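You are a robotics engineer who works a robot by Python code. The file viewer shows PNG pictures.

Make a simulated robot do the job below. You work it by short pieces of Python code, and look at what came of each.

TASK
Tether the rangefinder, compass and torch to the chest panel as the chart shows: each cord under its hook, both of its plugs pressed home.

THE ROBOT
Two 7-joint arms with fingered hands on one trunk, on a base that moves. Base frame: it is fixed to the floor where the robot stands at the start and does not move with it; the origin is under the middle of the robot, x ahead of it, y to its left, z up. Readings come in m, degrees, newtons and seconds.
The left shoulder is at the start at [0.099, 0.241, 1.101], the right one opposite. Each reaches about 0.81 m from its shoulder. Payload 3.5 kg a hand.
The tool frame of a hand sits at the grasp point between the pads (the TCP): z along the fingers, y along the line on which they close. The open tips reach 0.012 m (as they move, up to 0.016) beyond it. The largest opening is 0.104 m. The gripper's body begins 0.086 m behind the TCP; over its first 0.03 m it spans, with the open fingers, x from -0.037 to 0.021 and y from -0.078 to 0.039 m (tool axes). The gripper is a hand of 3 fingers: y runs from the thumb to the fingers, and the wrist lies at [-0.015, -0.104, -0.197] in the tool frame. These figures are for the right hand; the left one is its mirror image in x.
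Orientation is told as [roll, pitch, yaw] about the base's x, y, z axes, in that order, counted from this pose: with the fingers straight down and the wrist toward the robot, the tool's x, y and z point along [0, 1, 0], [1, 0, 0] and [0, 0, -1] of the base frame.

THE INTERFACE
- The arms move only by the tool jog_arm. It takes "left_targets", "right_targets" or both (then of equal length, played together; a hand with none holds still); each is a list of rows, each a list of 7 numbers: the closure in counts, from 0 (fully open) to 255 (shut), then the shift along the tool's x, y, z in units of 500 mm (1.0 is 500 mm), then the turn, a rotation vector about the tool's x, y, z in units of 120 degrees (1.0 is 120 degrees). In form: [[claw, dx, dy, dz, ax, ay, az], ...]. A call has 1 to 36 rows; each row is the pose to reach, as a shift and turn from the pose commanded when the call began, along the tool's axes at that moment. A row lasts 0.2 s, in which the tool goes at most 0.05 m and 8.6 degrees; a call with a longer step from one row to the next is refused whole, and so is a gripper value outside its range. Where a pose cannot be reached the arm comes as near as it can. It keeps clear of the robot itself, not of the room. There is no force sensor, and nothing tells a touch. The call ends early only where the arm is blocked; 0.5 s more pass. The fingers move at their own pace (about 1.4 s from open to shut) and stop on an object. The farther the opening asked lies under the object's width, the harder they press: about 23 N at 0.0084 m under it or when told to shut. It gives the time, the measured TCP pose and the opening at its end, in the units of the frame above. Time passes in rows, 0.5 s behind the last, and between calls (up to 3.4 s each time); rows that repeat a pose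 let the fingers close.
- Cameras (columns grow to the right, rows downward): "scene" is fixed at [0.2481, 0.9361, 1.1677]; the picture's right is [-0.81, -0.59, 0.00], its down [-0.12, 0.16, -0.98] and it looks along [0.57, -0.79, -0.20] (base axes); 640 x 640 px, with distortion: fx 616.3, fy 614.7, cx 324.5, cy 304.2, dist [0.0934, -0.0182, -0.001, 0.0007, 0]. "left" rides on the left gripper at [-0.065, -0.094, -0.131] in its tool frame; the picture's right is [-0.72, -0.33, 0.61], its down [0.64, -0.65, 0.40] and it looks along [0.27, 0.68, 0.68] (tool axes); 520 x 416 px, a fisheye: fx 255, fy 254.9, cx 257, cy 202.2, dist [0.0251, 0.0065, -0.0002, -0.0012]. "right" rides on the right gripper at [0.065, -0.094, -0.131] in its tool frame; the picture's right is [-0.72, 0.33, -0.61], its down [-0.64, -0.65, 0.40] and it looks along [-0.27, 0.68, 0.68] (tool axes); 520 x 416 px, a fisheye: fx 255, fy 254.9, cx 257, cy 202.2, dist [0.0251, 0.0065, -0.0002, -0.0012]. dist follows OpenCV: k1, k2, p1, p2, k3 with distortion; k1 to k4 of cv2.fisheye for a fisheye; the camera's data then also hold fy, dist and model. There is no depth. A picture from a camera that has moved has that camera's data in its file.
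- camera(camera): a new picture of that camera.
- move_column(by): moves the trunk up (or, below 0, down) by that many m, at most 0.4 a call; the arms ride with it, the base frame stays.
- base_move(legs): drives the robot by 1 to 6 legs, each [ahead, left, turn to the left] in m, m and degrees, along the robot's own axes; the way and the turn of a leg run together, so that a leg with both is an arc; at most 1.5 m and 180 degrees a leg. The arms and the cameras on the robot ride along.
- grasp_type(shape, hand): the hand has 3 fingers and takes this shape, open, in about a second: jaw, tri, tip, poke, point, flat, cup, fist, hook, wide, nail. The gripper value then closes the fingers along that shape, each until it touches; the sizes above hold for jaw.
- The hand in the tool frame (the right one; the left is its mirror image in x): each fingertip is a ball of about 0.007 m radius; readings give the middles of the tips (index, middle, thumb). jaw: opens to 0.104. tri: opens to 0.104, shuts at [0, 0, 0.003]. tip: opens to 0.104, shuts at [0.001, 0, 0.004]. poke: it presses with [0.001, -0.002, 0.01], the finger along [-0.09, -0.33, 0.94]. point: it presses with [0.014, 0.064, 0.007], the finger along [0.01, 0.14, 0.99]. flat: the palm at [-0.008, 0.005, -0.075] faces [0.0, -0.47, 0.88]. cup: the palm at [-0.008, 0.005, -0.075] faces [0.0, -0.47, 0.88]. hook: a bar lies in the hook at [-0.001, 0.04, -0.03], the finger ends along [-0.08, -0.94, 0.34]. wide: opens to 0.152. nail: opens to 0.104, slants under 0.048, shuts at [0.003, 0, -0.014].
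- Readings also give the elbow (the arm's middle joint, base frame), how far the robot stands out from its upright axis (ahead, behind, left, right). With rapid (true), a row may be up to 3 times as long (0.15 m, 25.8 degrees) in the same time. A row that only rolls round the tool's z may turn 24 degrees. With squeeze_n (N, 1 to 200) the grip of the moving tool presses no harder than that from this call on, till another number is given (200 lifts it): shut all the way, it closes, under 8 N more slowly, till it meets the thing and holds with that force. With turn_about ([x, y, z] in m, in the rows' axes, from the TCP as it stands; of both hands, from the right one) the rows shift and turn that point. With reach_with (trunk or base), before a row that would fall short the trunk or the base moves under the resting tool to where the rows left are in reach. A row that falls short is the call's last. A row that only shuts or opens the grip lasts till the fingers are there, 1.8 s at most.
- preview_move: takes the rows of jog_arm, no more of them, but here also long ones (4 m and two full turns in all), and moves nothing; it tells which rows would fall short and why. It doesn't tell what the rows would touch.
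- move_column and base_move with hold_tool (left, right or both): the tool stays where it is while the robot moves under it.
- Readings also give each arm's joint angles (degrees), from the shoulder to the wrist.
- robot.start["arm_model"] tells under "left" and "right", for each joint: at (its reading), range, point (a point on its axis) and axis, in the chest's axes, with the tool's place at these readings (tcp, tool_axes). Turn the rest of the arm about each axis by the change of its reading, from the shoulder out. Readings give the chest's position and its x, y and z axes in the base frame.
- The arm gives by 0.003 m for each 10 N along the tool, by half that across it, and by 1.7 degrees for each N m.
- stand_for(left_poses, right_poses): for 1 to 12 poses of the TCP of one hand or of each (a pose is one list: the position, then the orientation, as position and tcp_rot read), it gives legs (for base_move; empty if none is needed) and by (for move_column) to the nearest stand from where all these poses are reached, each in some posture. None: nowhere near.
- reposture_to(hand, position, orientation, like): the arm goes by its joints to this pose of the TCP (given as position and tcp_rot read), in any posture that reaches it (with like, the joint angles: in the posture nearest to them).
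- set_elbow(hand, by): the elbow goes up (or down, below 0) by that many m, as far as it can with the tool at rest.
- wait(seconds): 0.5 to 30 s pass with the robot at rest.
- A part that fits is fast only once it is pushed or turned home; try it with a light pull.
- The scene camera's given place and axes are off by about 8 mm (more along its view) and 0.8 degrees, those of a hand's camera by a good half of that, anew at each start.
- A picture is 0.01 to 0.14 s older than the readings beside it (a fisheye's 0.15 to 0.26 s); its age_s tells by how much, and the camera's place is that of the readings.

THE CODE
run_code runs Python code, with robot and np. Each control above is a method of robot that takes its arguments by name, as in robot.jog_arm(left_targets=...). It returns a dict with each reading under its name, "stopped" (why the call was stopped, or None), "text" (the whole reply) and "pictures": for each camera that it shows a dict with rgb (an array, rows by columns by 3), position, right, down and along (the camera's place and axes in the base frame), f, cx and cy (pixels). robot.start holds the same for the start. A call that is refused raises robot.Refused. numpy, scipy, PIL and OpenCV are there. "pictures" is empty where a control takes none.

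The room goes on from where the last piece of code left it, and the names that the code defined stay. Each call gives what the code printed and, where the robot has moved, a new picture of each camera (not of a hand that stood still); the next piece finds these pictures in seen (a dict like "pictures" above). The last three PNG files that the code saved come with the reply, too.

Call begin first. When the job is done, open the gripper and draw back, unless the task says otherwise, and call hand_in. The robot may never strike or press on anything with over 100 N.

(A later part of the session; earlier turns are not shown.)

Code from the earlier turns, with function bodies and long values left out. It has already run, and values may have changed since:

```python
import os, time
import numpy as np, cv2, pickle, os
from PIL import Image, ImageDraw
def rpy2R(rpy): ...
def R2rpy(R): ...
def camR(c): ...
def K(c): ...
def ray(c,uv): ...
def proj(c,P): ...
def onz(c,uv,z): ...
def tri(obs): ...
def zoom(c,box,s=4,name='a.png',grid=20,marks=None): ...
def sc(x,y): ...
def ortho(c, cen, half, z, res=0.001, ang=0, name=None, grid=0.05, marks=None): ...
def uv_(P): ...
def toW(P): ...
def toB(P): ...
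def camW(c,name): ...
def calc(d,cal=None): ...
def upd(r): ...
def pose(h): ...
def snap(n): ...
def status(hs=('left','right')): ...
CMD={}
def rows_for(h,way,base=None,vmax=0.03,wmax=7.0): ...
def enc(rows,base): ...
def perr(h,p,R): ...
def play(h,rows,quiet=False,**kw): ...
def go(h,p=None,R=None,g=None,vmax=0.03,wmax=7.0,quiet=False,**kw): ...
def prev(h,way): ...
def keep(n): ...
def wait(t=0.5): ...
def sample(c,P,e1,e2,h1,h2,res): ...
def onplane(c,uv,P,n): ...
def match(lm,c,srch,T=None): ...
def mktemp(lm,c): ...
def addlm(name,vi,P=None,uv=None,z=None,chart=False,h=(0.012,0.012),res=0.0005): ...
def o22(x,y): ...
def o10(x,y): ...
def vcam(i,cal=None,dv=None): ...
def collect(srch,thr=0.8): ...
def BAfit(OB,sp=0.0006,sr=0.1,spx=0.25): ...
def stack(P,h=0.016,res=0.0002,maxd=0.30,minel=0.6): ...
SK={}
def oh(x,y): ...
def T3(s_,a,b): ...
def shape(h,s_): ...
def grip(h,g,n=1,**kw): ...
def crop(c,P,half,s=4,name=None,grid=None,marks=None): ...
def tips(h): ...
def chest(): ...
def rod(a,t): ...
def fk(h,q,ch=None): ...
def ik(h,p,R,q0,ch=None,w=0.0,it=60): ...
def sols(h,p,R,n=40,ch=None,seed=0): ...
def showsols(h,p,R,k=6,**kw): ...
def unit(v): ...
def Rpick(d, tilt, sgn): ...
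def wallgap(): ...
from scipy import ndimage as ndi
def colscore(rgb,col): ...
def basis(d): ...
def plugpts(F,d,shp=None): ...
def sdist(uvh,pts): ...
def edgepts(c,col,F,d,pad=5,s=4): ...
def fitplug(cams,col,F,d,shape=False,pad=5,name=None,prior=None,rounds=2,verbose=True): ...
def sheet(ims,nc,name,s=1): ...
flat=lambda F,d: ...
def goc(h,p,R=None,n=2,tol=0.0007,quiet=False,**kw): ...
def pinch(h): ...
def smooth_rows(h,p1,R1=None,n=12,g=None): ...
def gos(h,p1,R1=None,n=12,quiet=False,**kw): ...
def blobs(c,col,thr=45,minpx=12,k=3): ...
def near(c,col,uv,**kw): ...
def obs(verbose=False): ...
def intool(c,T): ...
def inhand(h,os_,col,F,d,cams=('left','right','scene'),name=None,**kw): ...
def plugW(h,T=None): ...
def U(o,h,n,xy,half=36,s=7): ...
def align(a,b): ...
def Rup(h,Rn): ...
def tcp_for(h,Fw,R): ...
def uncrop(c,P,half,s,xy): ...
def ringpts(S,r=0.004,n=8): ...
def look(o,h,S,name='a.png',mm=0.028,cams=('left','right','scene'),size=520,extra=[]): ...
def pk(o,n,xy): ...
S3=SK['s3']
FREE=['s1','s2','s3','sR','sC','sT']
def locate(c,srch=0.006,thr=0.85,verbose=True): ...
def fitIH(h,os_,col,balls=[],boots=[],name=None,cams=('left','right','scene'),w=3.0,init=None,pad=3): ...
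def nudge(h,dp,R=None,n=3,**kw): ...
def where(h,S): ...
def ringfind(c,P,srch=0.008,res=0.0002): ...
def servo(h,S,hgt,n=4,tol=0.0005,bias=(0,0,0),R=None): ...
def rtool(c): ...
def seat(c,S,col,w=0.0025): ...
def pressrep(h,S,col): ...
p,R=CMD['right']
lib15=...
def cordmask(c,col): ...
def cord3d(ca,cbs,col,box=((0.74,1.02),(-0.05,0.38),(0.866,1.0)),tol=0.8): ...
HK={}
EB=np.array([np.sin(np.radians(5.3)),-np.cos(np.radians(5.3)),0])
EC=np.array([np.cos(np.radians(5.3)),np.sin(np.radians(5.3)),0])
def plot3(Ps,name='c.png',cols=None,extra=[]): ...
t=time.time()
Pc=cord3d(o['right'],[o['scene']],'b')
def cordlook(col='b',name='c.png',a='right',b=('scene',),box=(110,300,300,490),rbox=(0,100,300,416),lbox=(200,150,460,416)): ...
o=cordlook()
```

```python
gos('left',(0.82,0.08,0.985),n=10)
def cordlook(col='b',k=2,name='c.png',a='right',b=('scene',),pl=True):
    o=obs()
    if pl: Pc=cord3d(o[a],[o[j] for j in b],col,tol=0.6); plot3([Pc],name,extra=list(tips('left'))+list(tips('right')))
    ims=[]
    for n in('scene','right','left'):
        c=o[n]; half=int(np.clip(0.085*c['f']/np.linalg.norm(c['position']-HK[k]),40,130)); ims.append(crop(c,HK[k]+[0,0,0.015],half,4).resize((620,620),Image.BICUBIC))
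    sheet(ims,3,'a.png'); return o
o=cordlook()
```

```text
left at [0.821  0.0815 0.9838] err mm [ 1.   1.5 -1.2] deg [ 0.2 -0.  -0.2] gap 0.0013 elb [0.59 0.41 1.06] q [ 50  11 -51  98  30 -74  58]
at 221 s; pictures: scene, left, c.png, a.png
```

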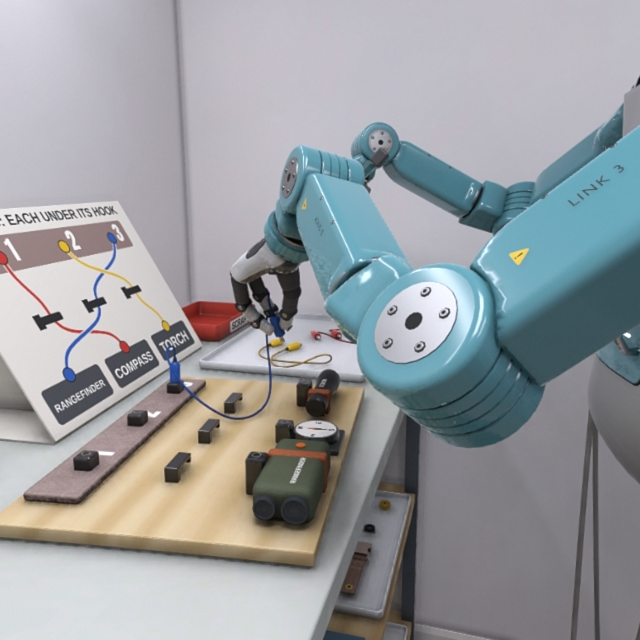

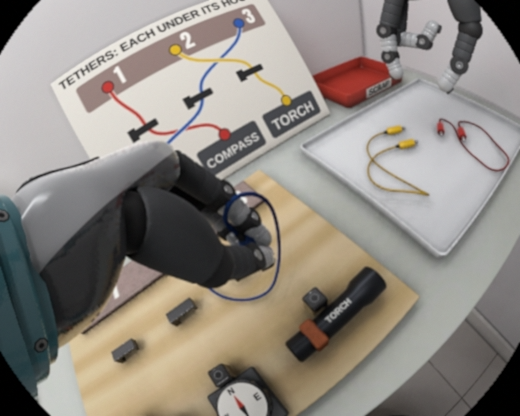

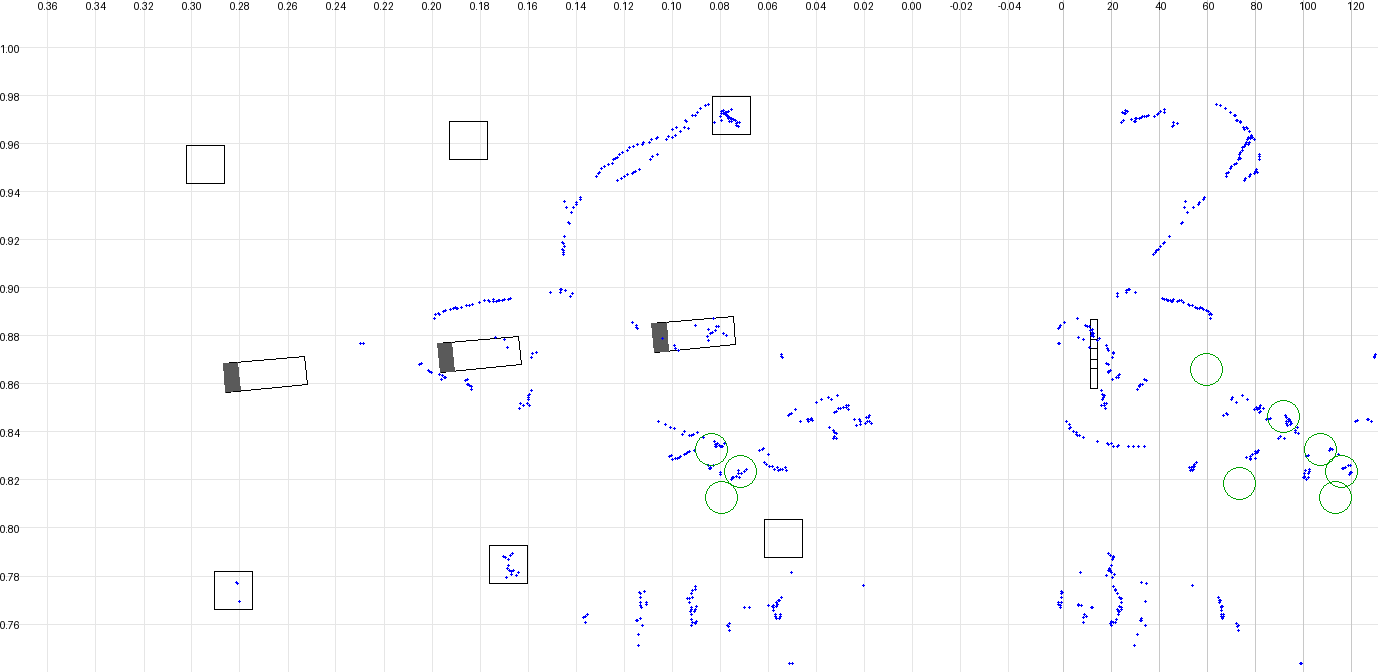

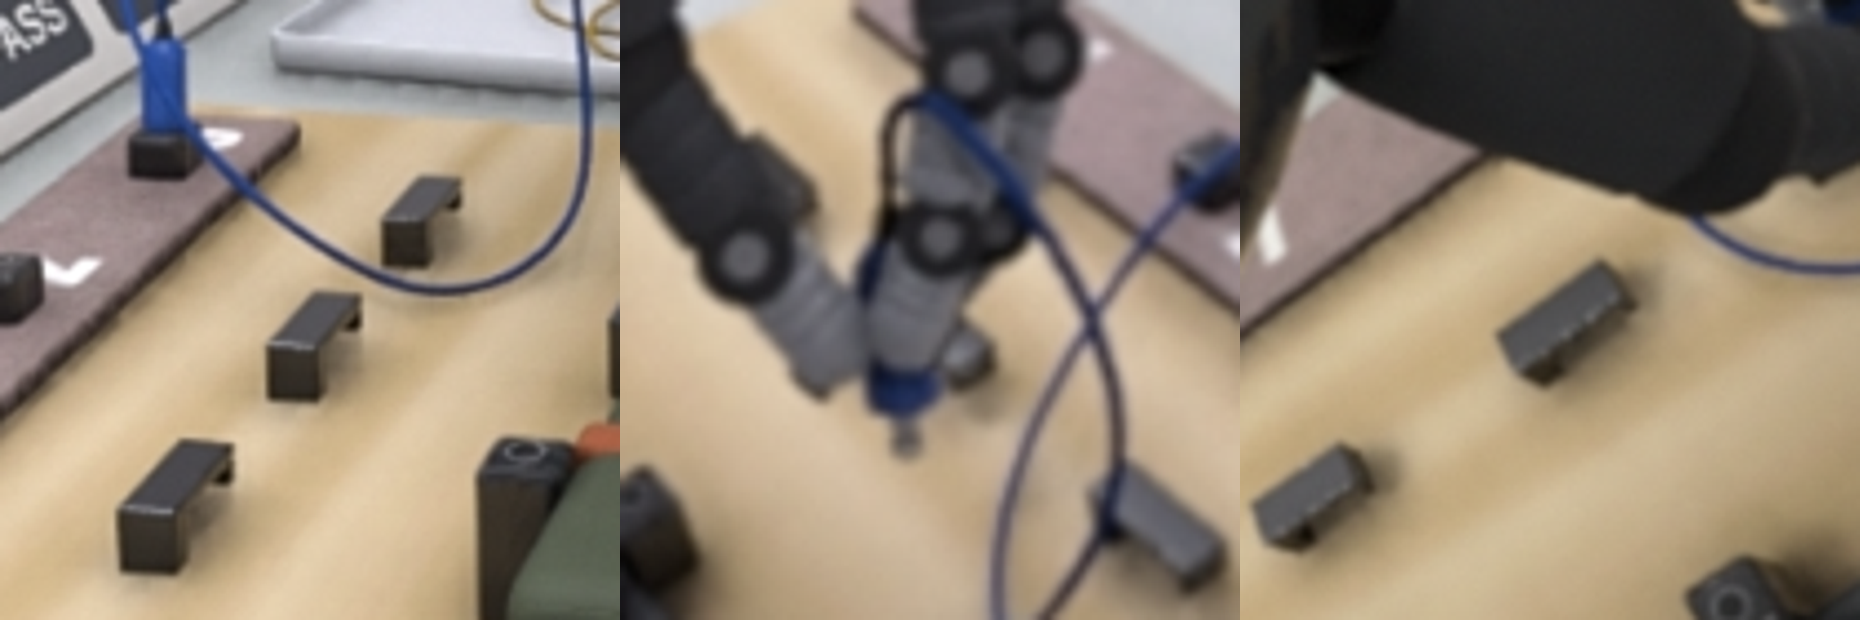

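```python
gos('left',(0.86,0.085,0.97),n=10)
o=cordlook(a='left')
```

```text
left at [0.8591 0.086  0.9674] err mm [-0.9  1.  -2.6] deg [ 0.2  0.1 -0.1] gap 0.0013 elb [0.6  0.4  1.06] q [ 53   9 -50  87  32 -68  52]
at 223 s; pictures: scene, left, c.png, a.png
```

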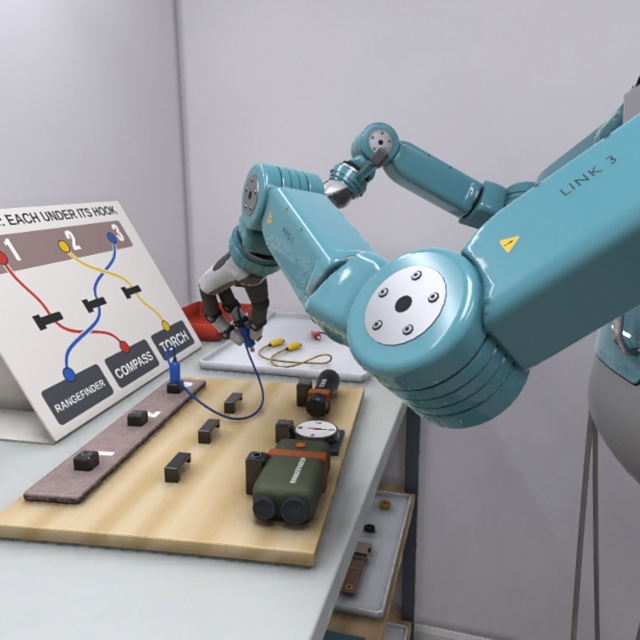

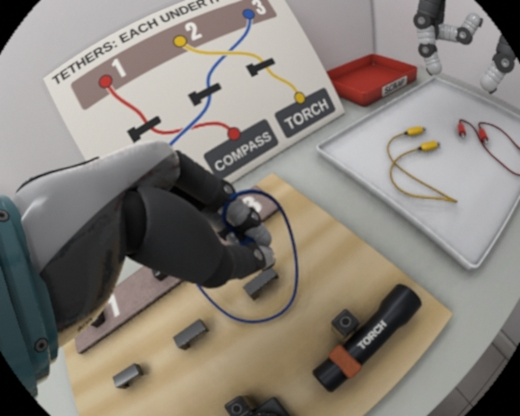

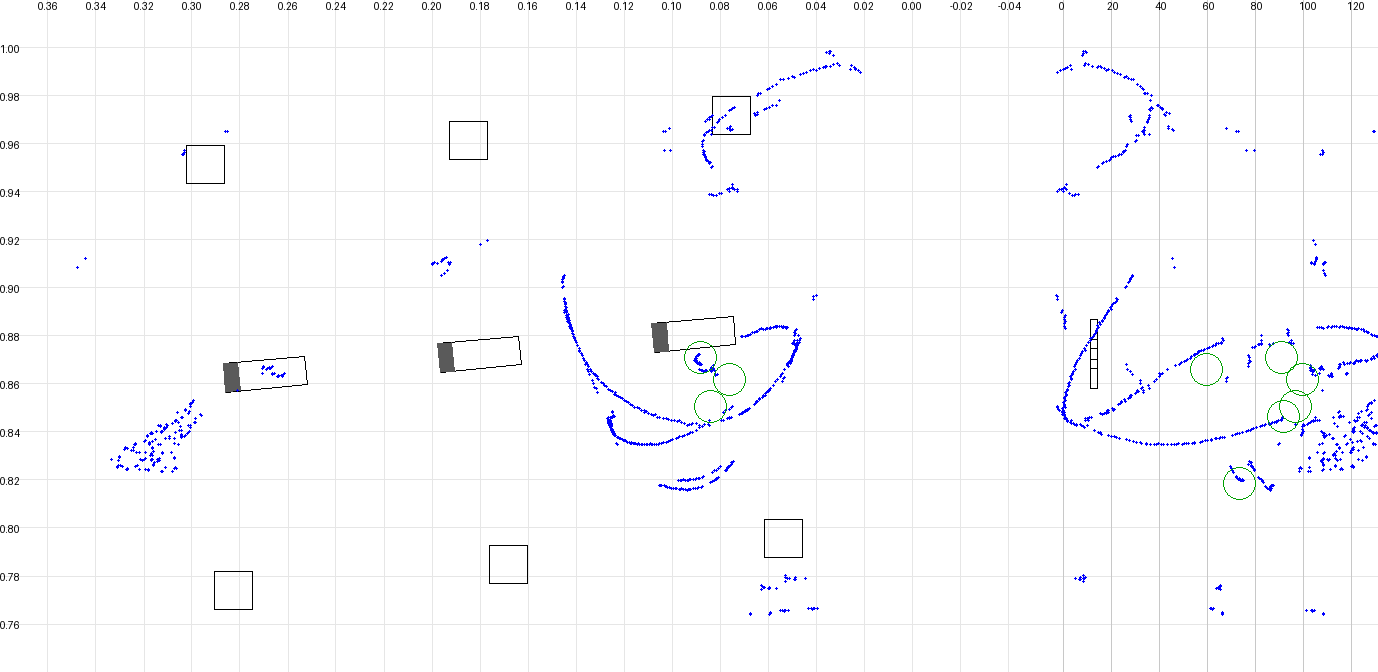

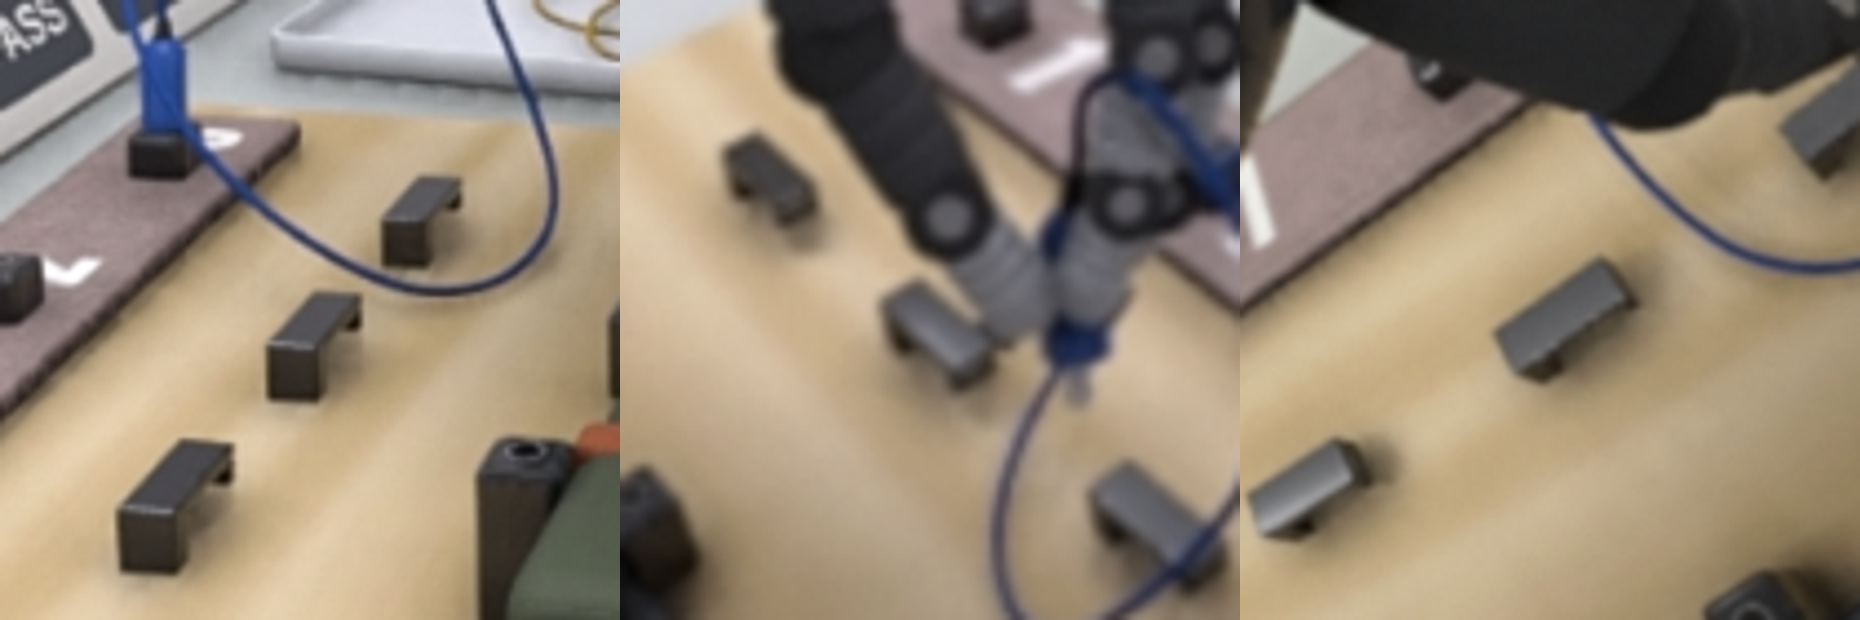

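```python
gos('left',(0.84,0.085,1.04),n=8); wait(0.5)
gos('left',(0.84,0.095,1.03),n=4); wait(0.5)
gos('left',(0.84,0.095,0.992),n=8)
o=cordlook(a='left')
```

```text
left at [0.8404 0.0848 1.0376] err mm [ 0.4 -0.2 -2.4] deg [ 0.2 -0.  -0.1] gap 0.0013 elb [0.62 0.4  1.09] q [ 58  10 -49  96  35 -79  57]
left at [0.8421 0.096  1.0284] err mm [ 2.1  1.  -1.6] deg [ 0.2 -0.  -0.2] gap 0.0013 elb [0.61 0.42 1.08] q [ 56  11 -48  97  36 -78  56]
left at [0.8421 0.0949 0.9887] err mm [ 2.1 -0.1 -3.3] deg [ 0.2 -0.  -0.1] gap 0.0013 elb [0.6  0.42 1.06] q [ 52  12 -50  95  33 -73  55]
at 229 s; pictures: scene, left, c.png, a.png
```

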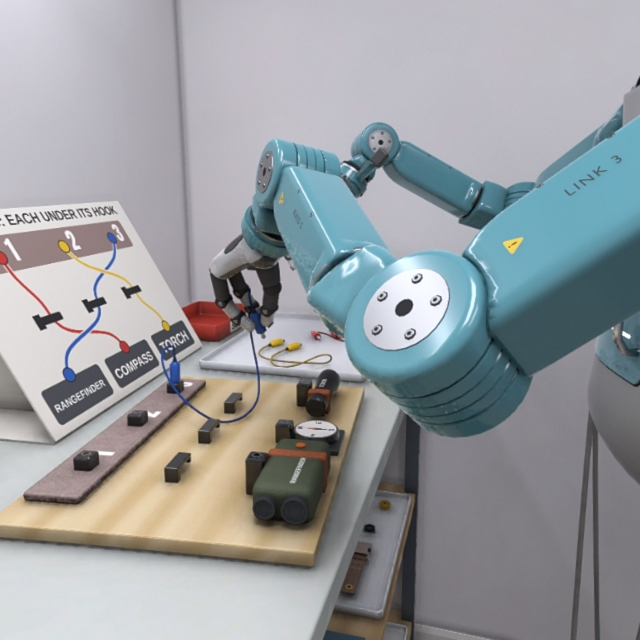

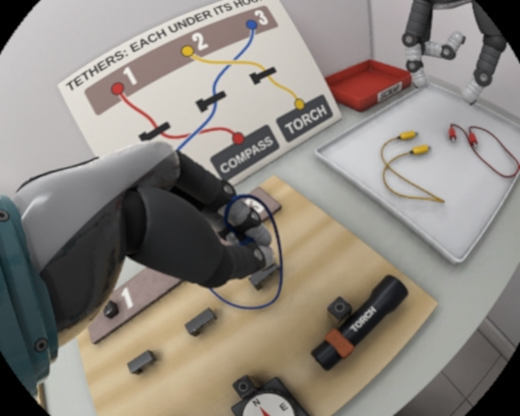

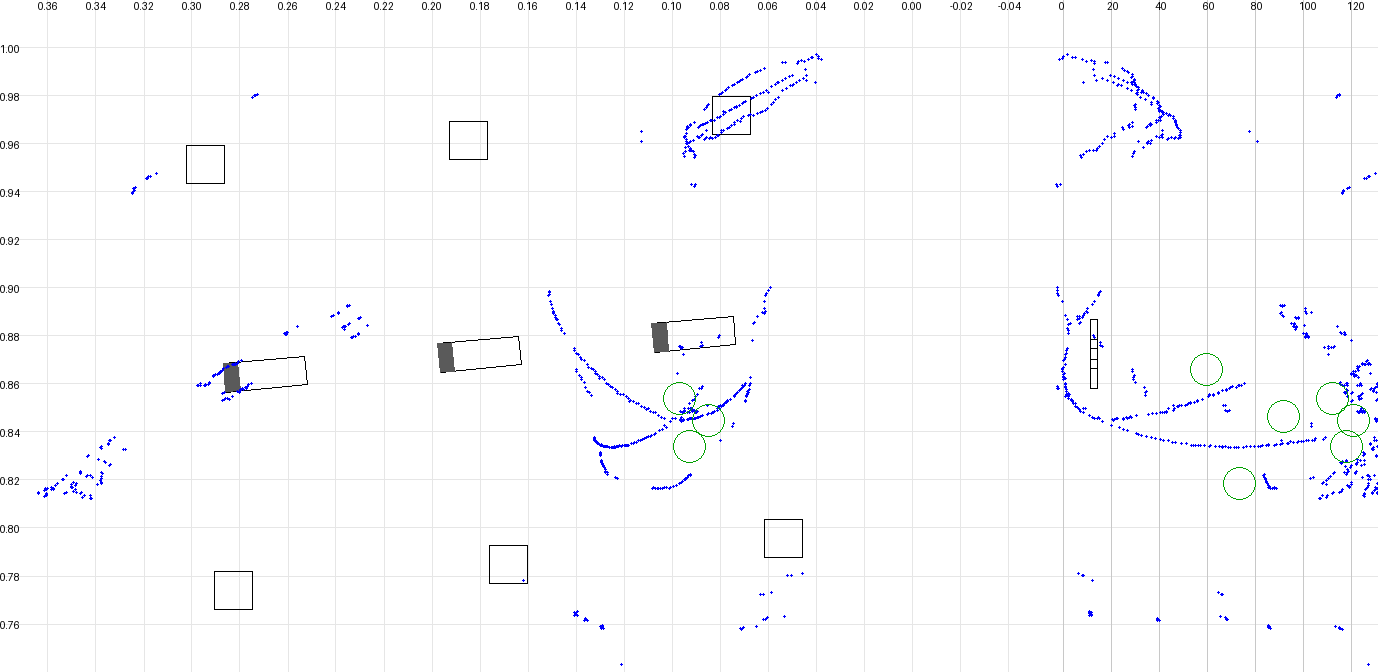

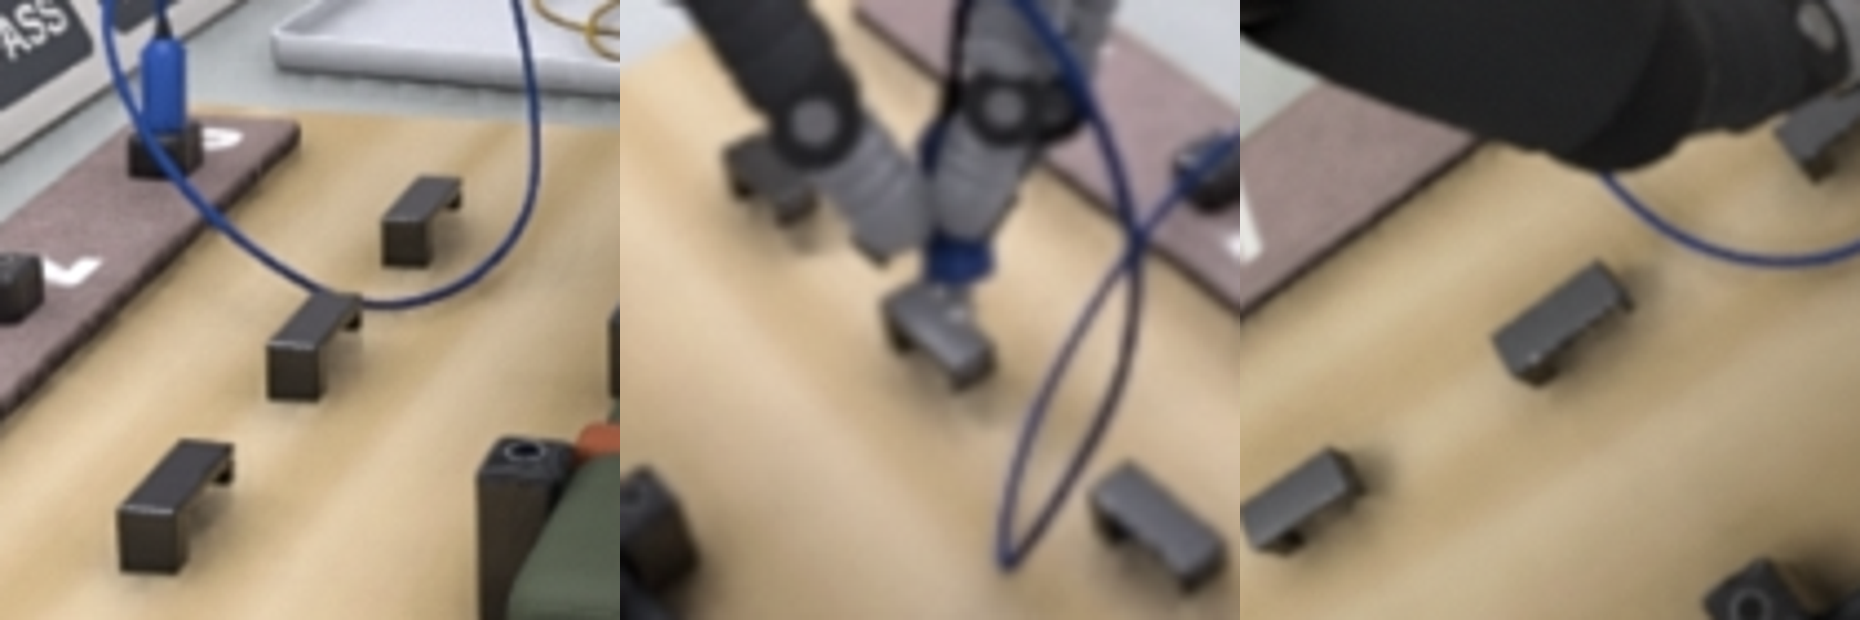

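```python
gos('left',(0.84,0.17,0.992),n=12)
o=cordlook(a='left')
```

```text
left at [0.8409 0.17   0.9906] err mm [ 0.9  0.  -1.4] deg [ 0.2 -0.  -0.1] gap 0.0013 elb [0.58 0.47 1.06] q [ 49  23 -44 102  40 -73  50]
at 232 s; pictures: scene, left, c.png, a.png
```

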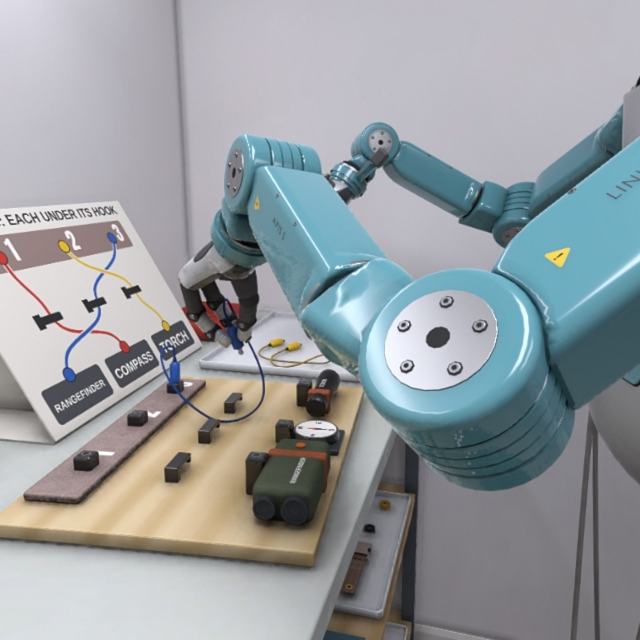

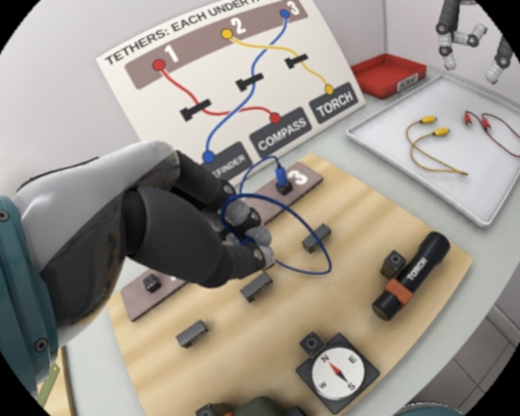

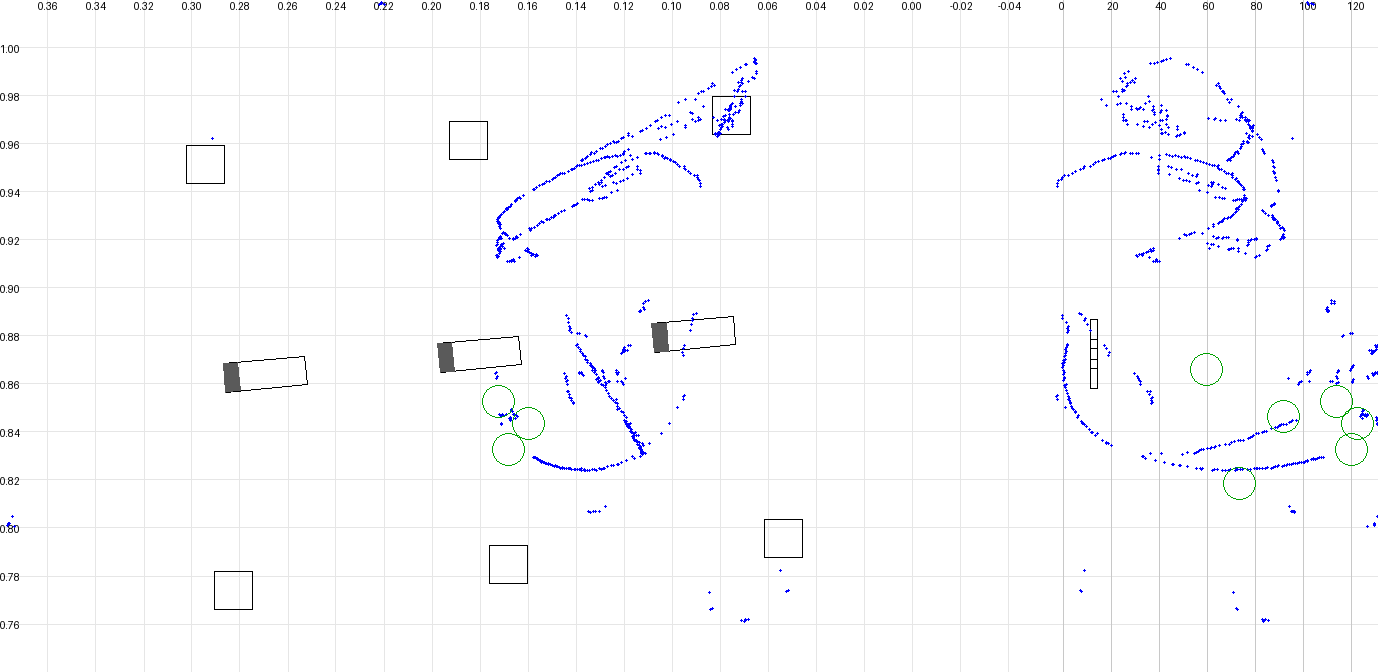

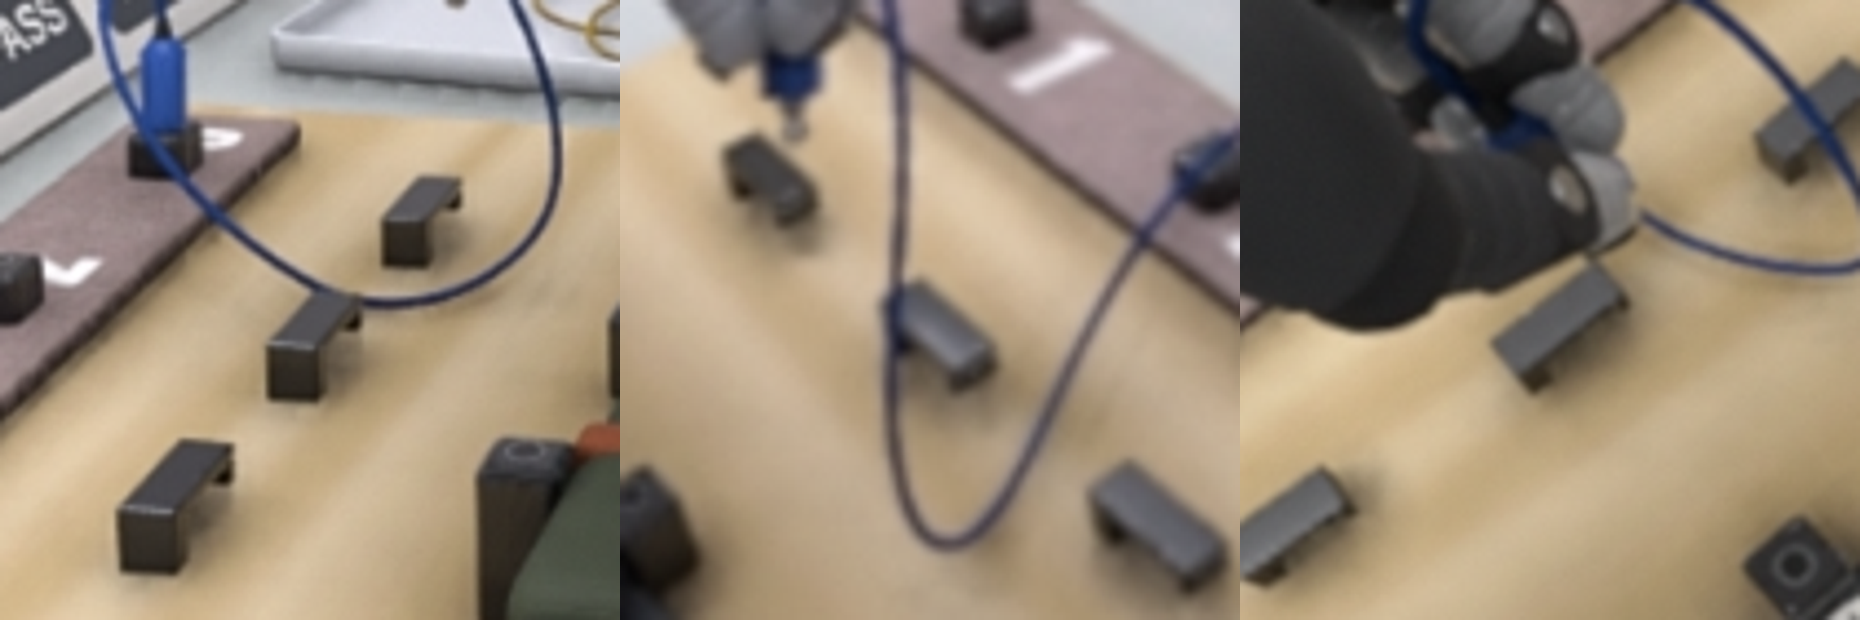

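```python
gos('left',(0.83,0.25,0.975),n=12)
gos('right',(0.88,-0.03,1.0),rpy2R((20,0,15)),n=8)
o=cordlook(a='left')
```

```text
left at [0.8322 0.2518 0.9738] err mm [ 2.2  1.8 -1.2] deg [ 0.2 -0.  -0.1] gap 0.0013 elb [0.54 0.54 1.07] q [ 44  35 -40 106  48 -67  43]
right at [ 0.8818 -0.0308  0.9989] err mm [ 1.8 -0.8 -1.1] deg [ 0.   0.2 -0.1] gap 0.0355 elb [ 0.56 -0.25  1.07] q [ 49  30 -30  92  54 -75  22]
at 237 s; pictures: scene, right, left, c.png, a.png
```

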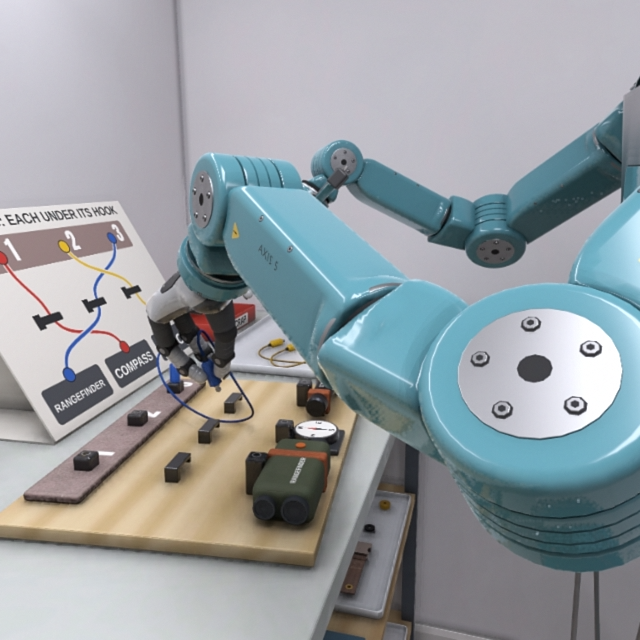

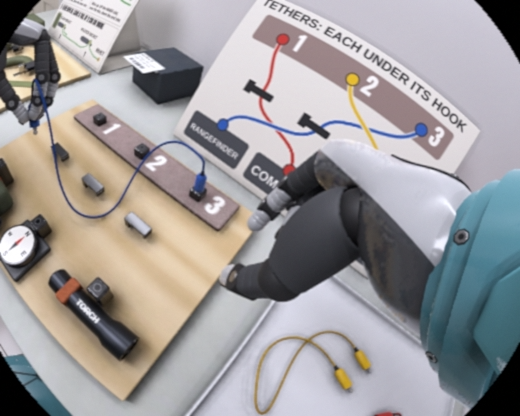

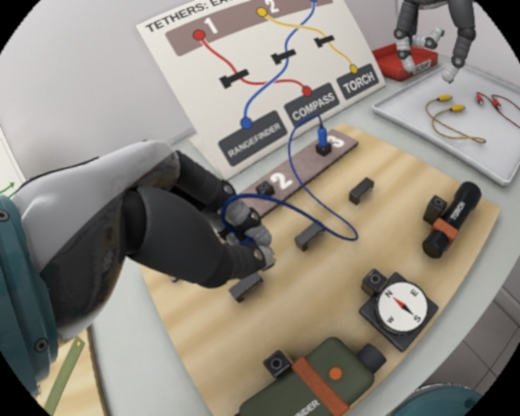

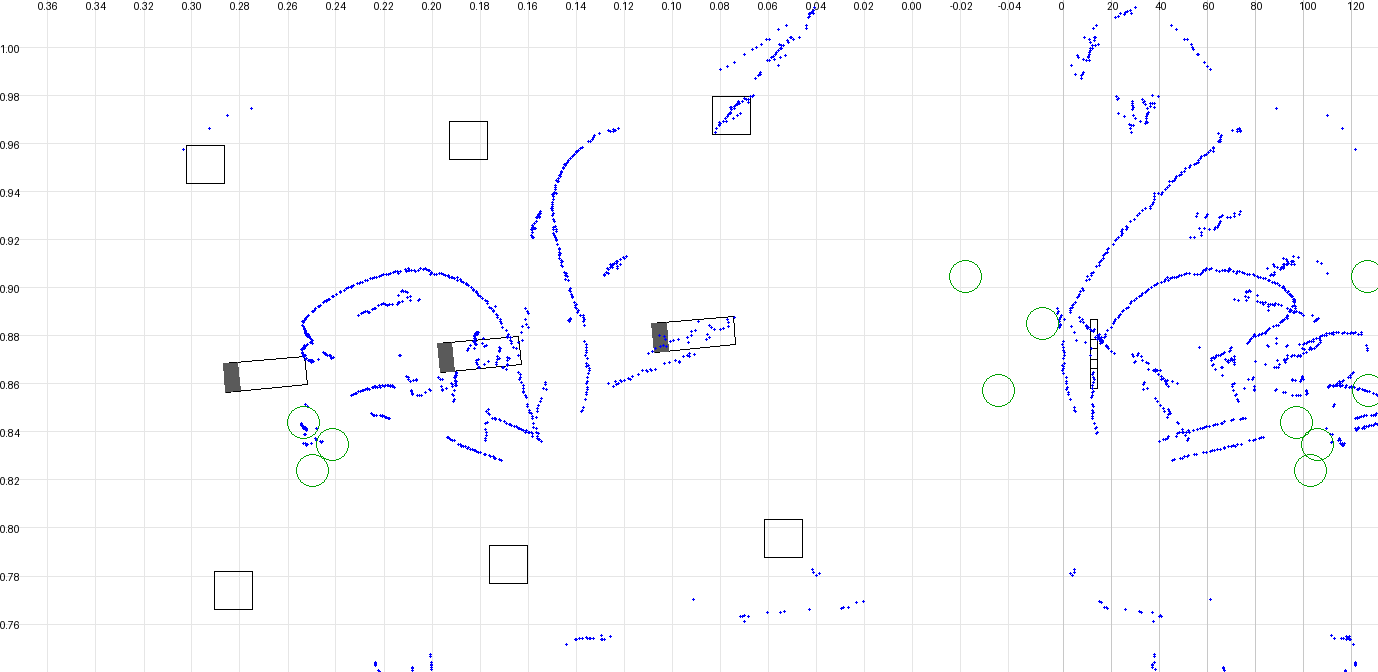

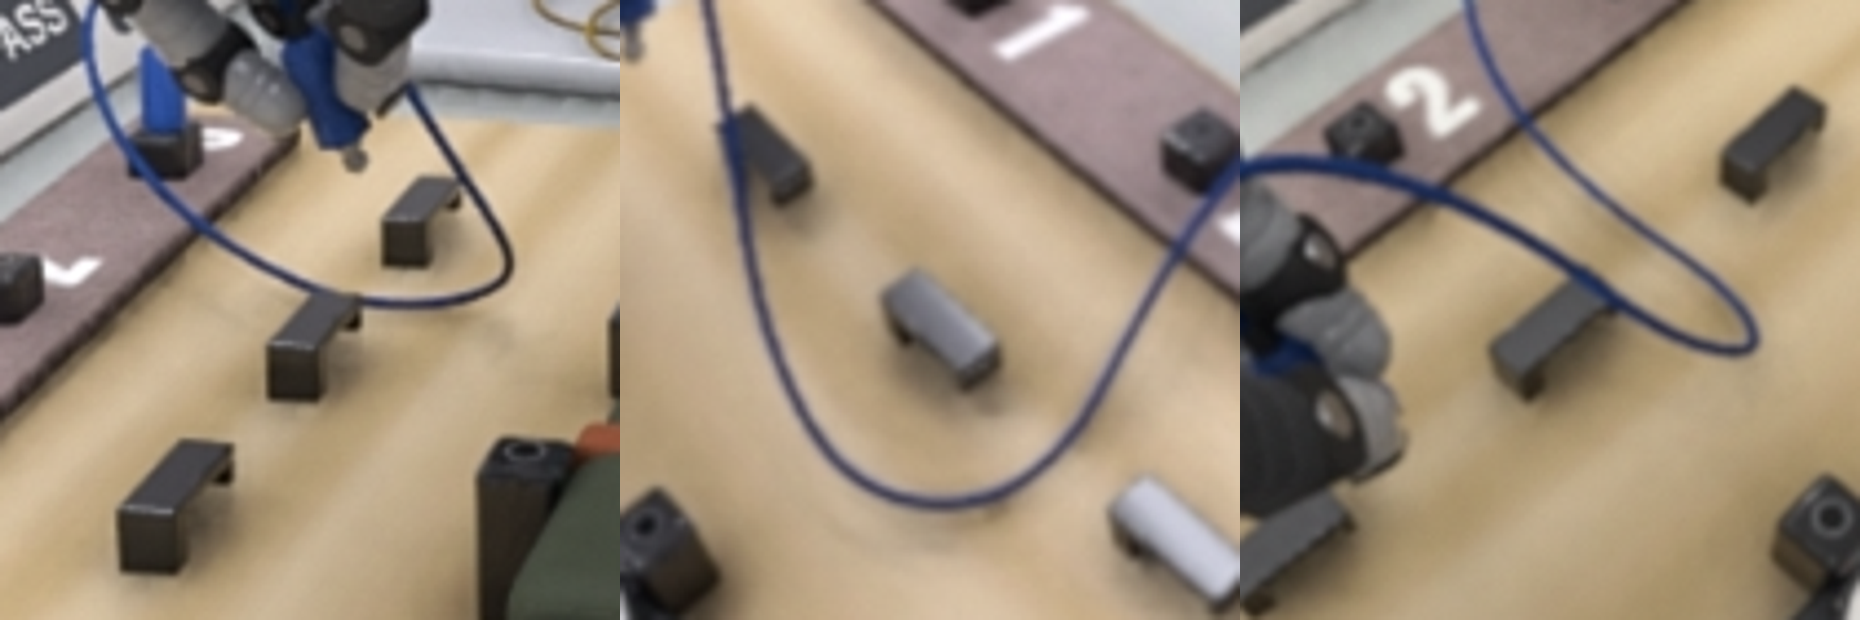

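```python
gos('left',(0.83,0.30,0.955),n=12)
o=cordlook(a='left',b=('right',))
```

```text
left at [0.832  0.3002 0.9541] err mm [ 2.   0.2 -0.9] deg [ 0.2 -0.  -0.1] gap 0.0013 elb [0.52 0.56 1.07] q [ 39  42 -37 104  54 -62  36]
at 240 s; pictures: scene, left, c.png, a.png
```

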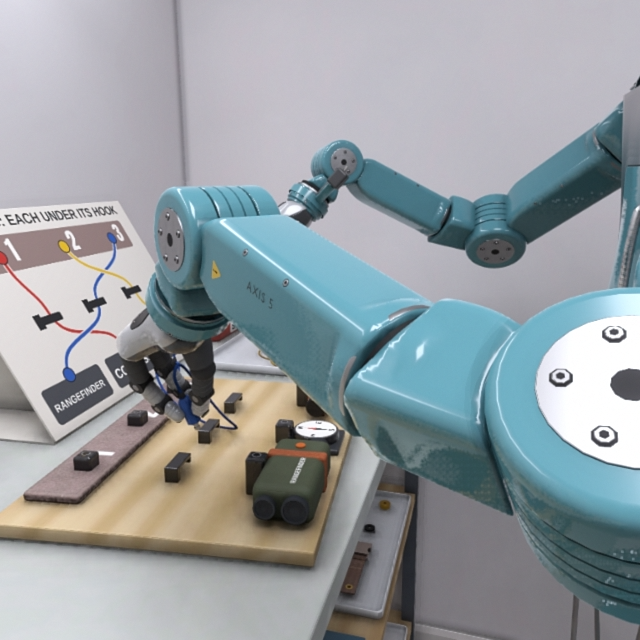

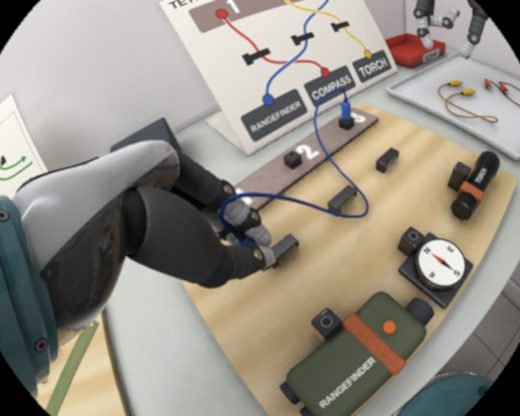

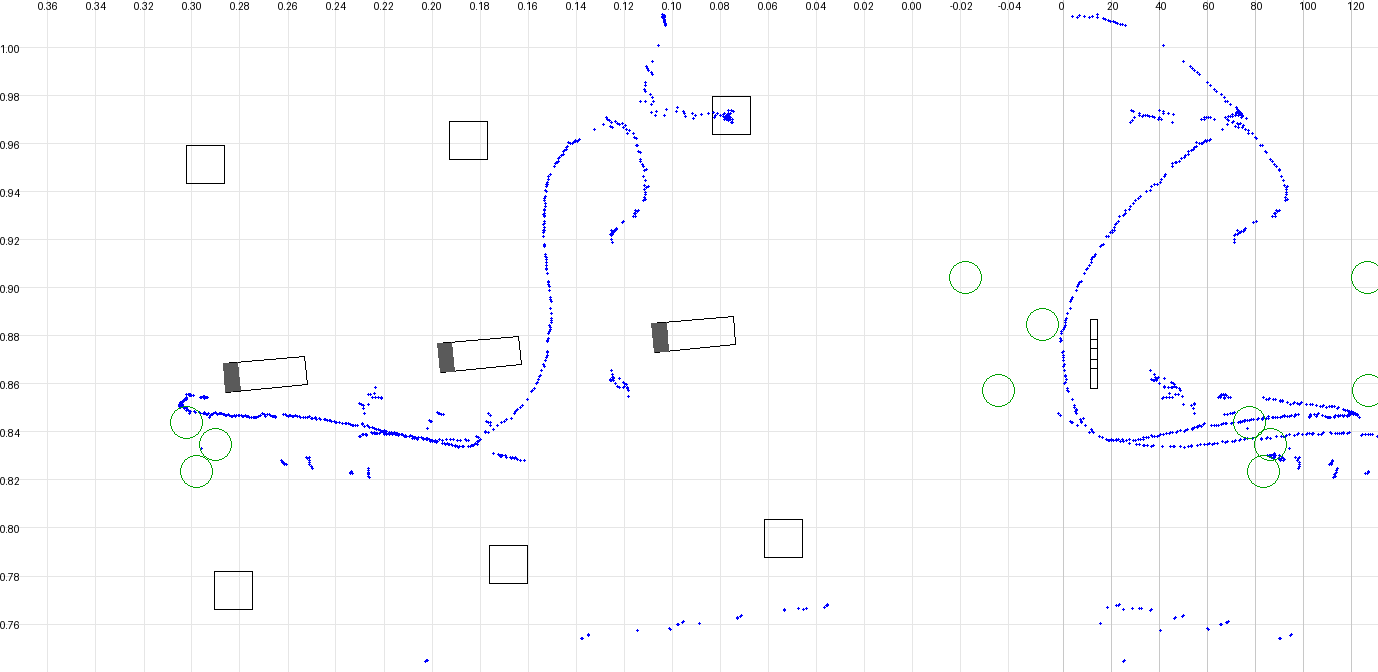

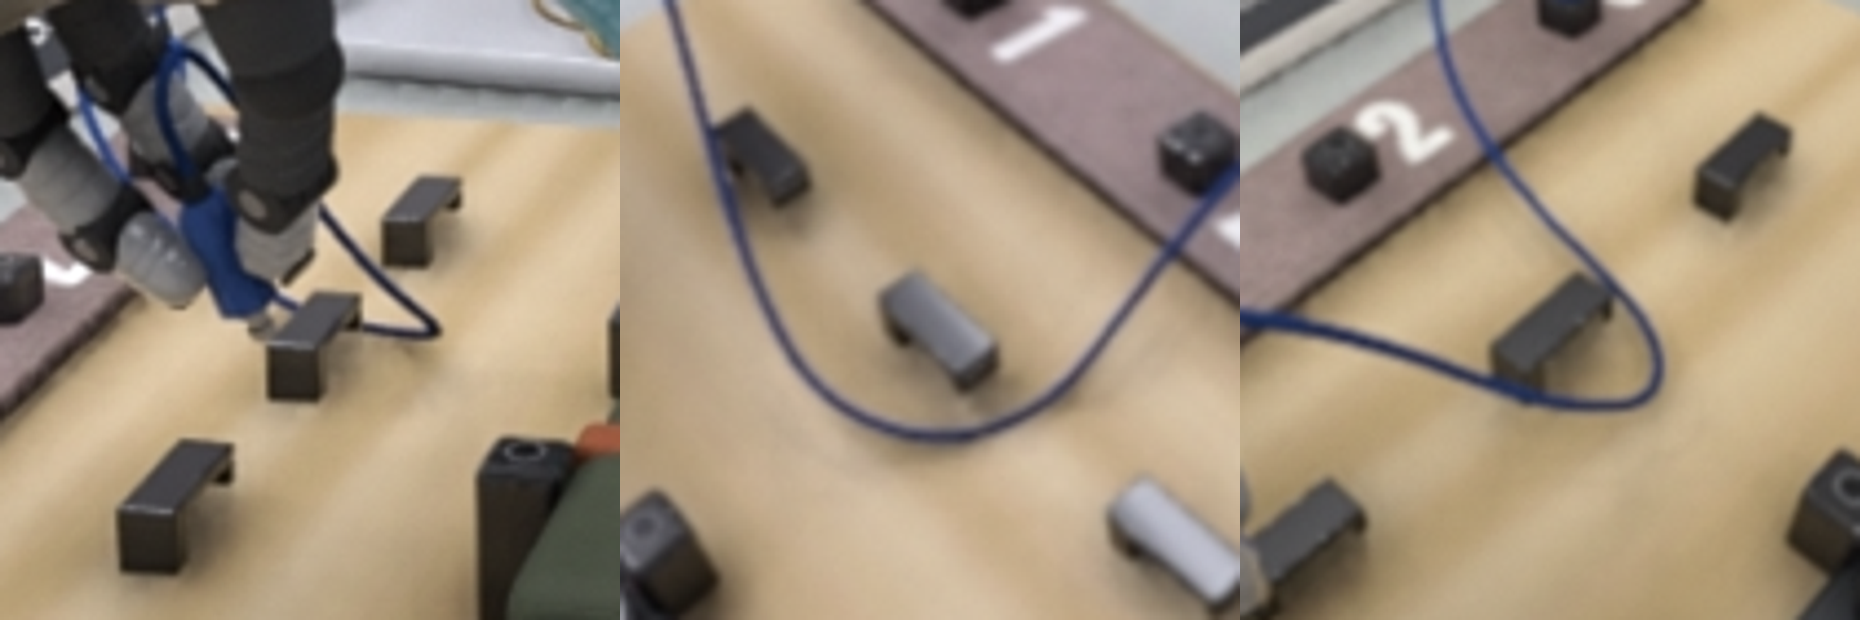

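```python
gos('left',(0.825,0.33,0.94),n=10)
o=cordlook(a='left',b=('right',))
```

```text
left at [0.8247 0.3308 0.94  ] err mm [-0.3  0.8 -0. ] deg [ 0.2 -0.  -0.1] gap 0.0013 elb [0.5  0.58 1.07] q [ 36  46 -35 103  58 -58  32]
at 242 s; pictures: scene, left, c.png, a.png
```

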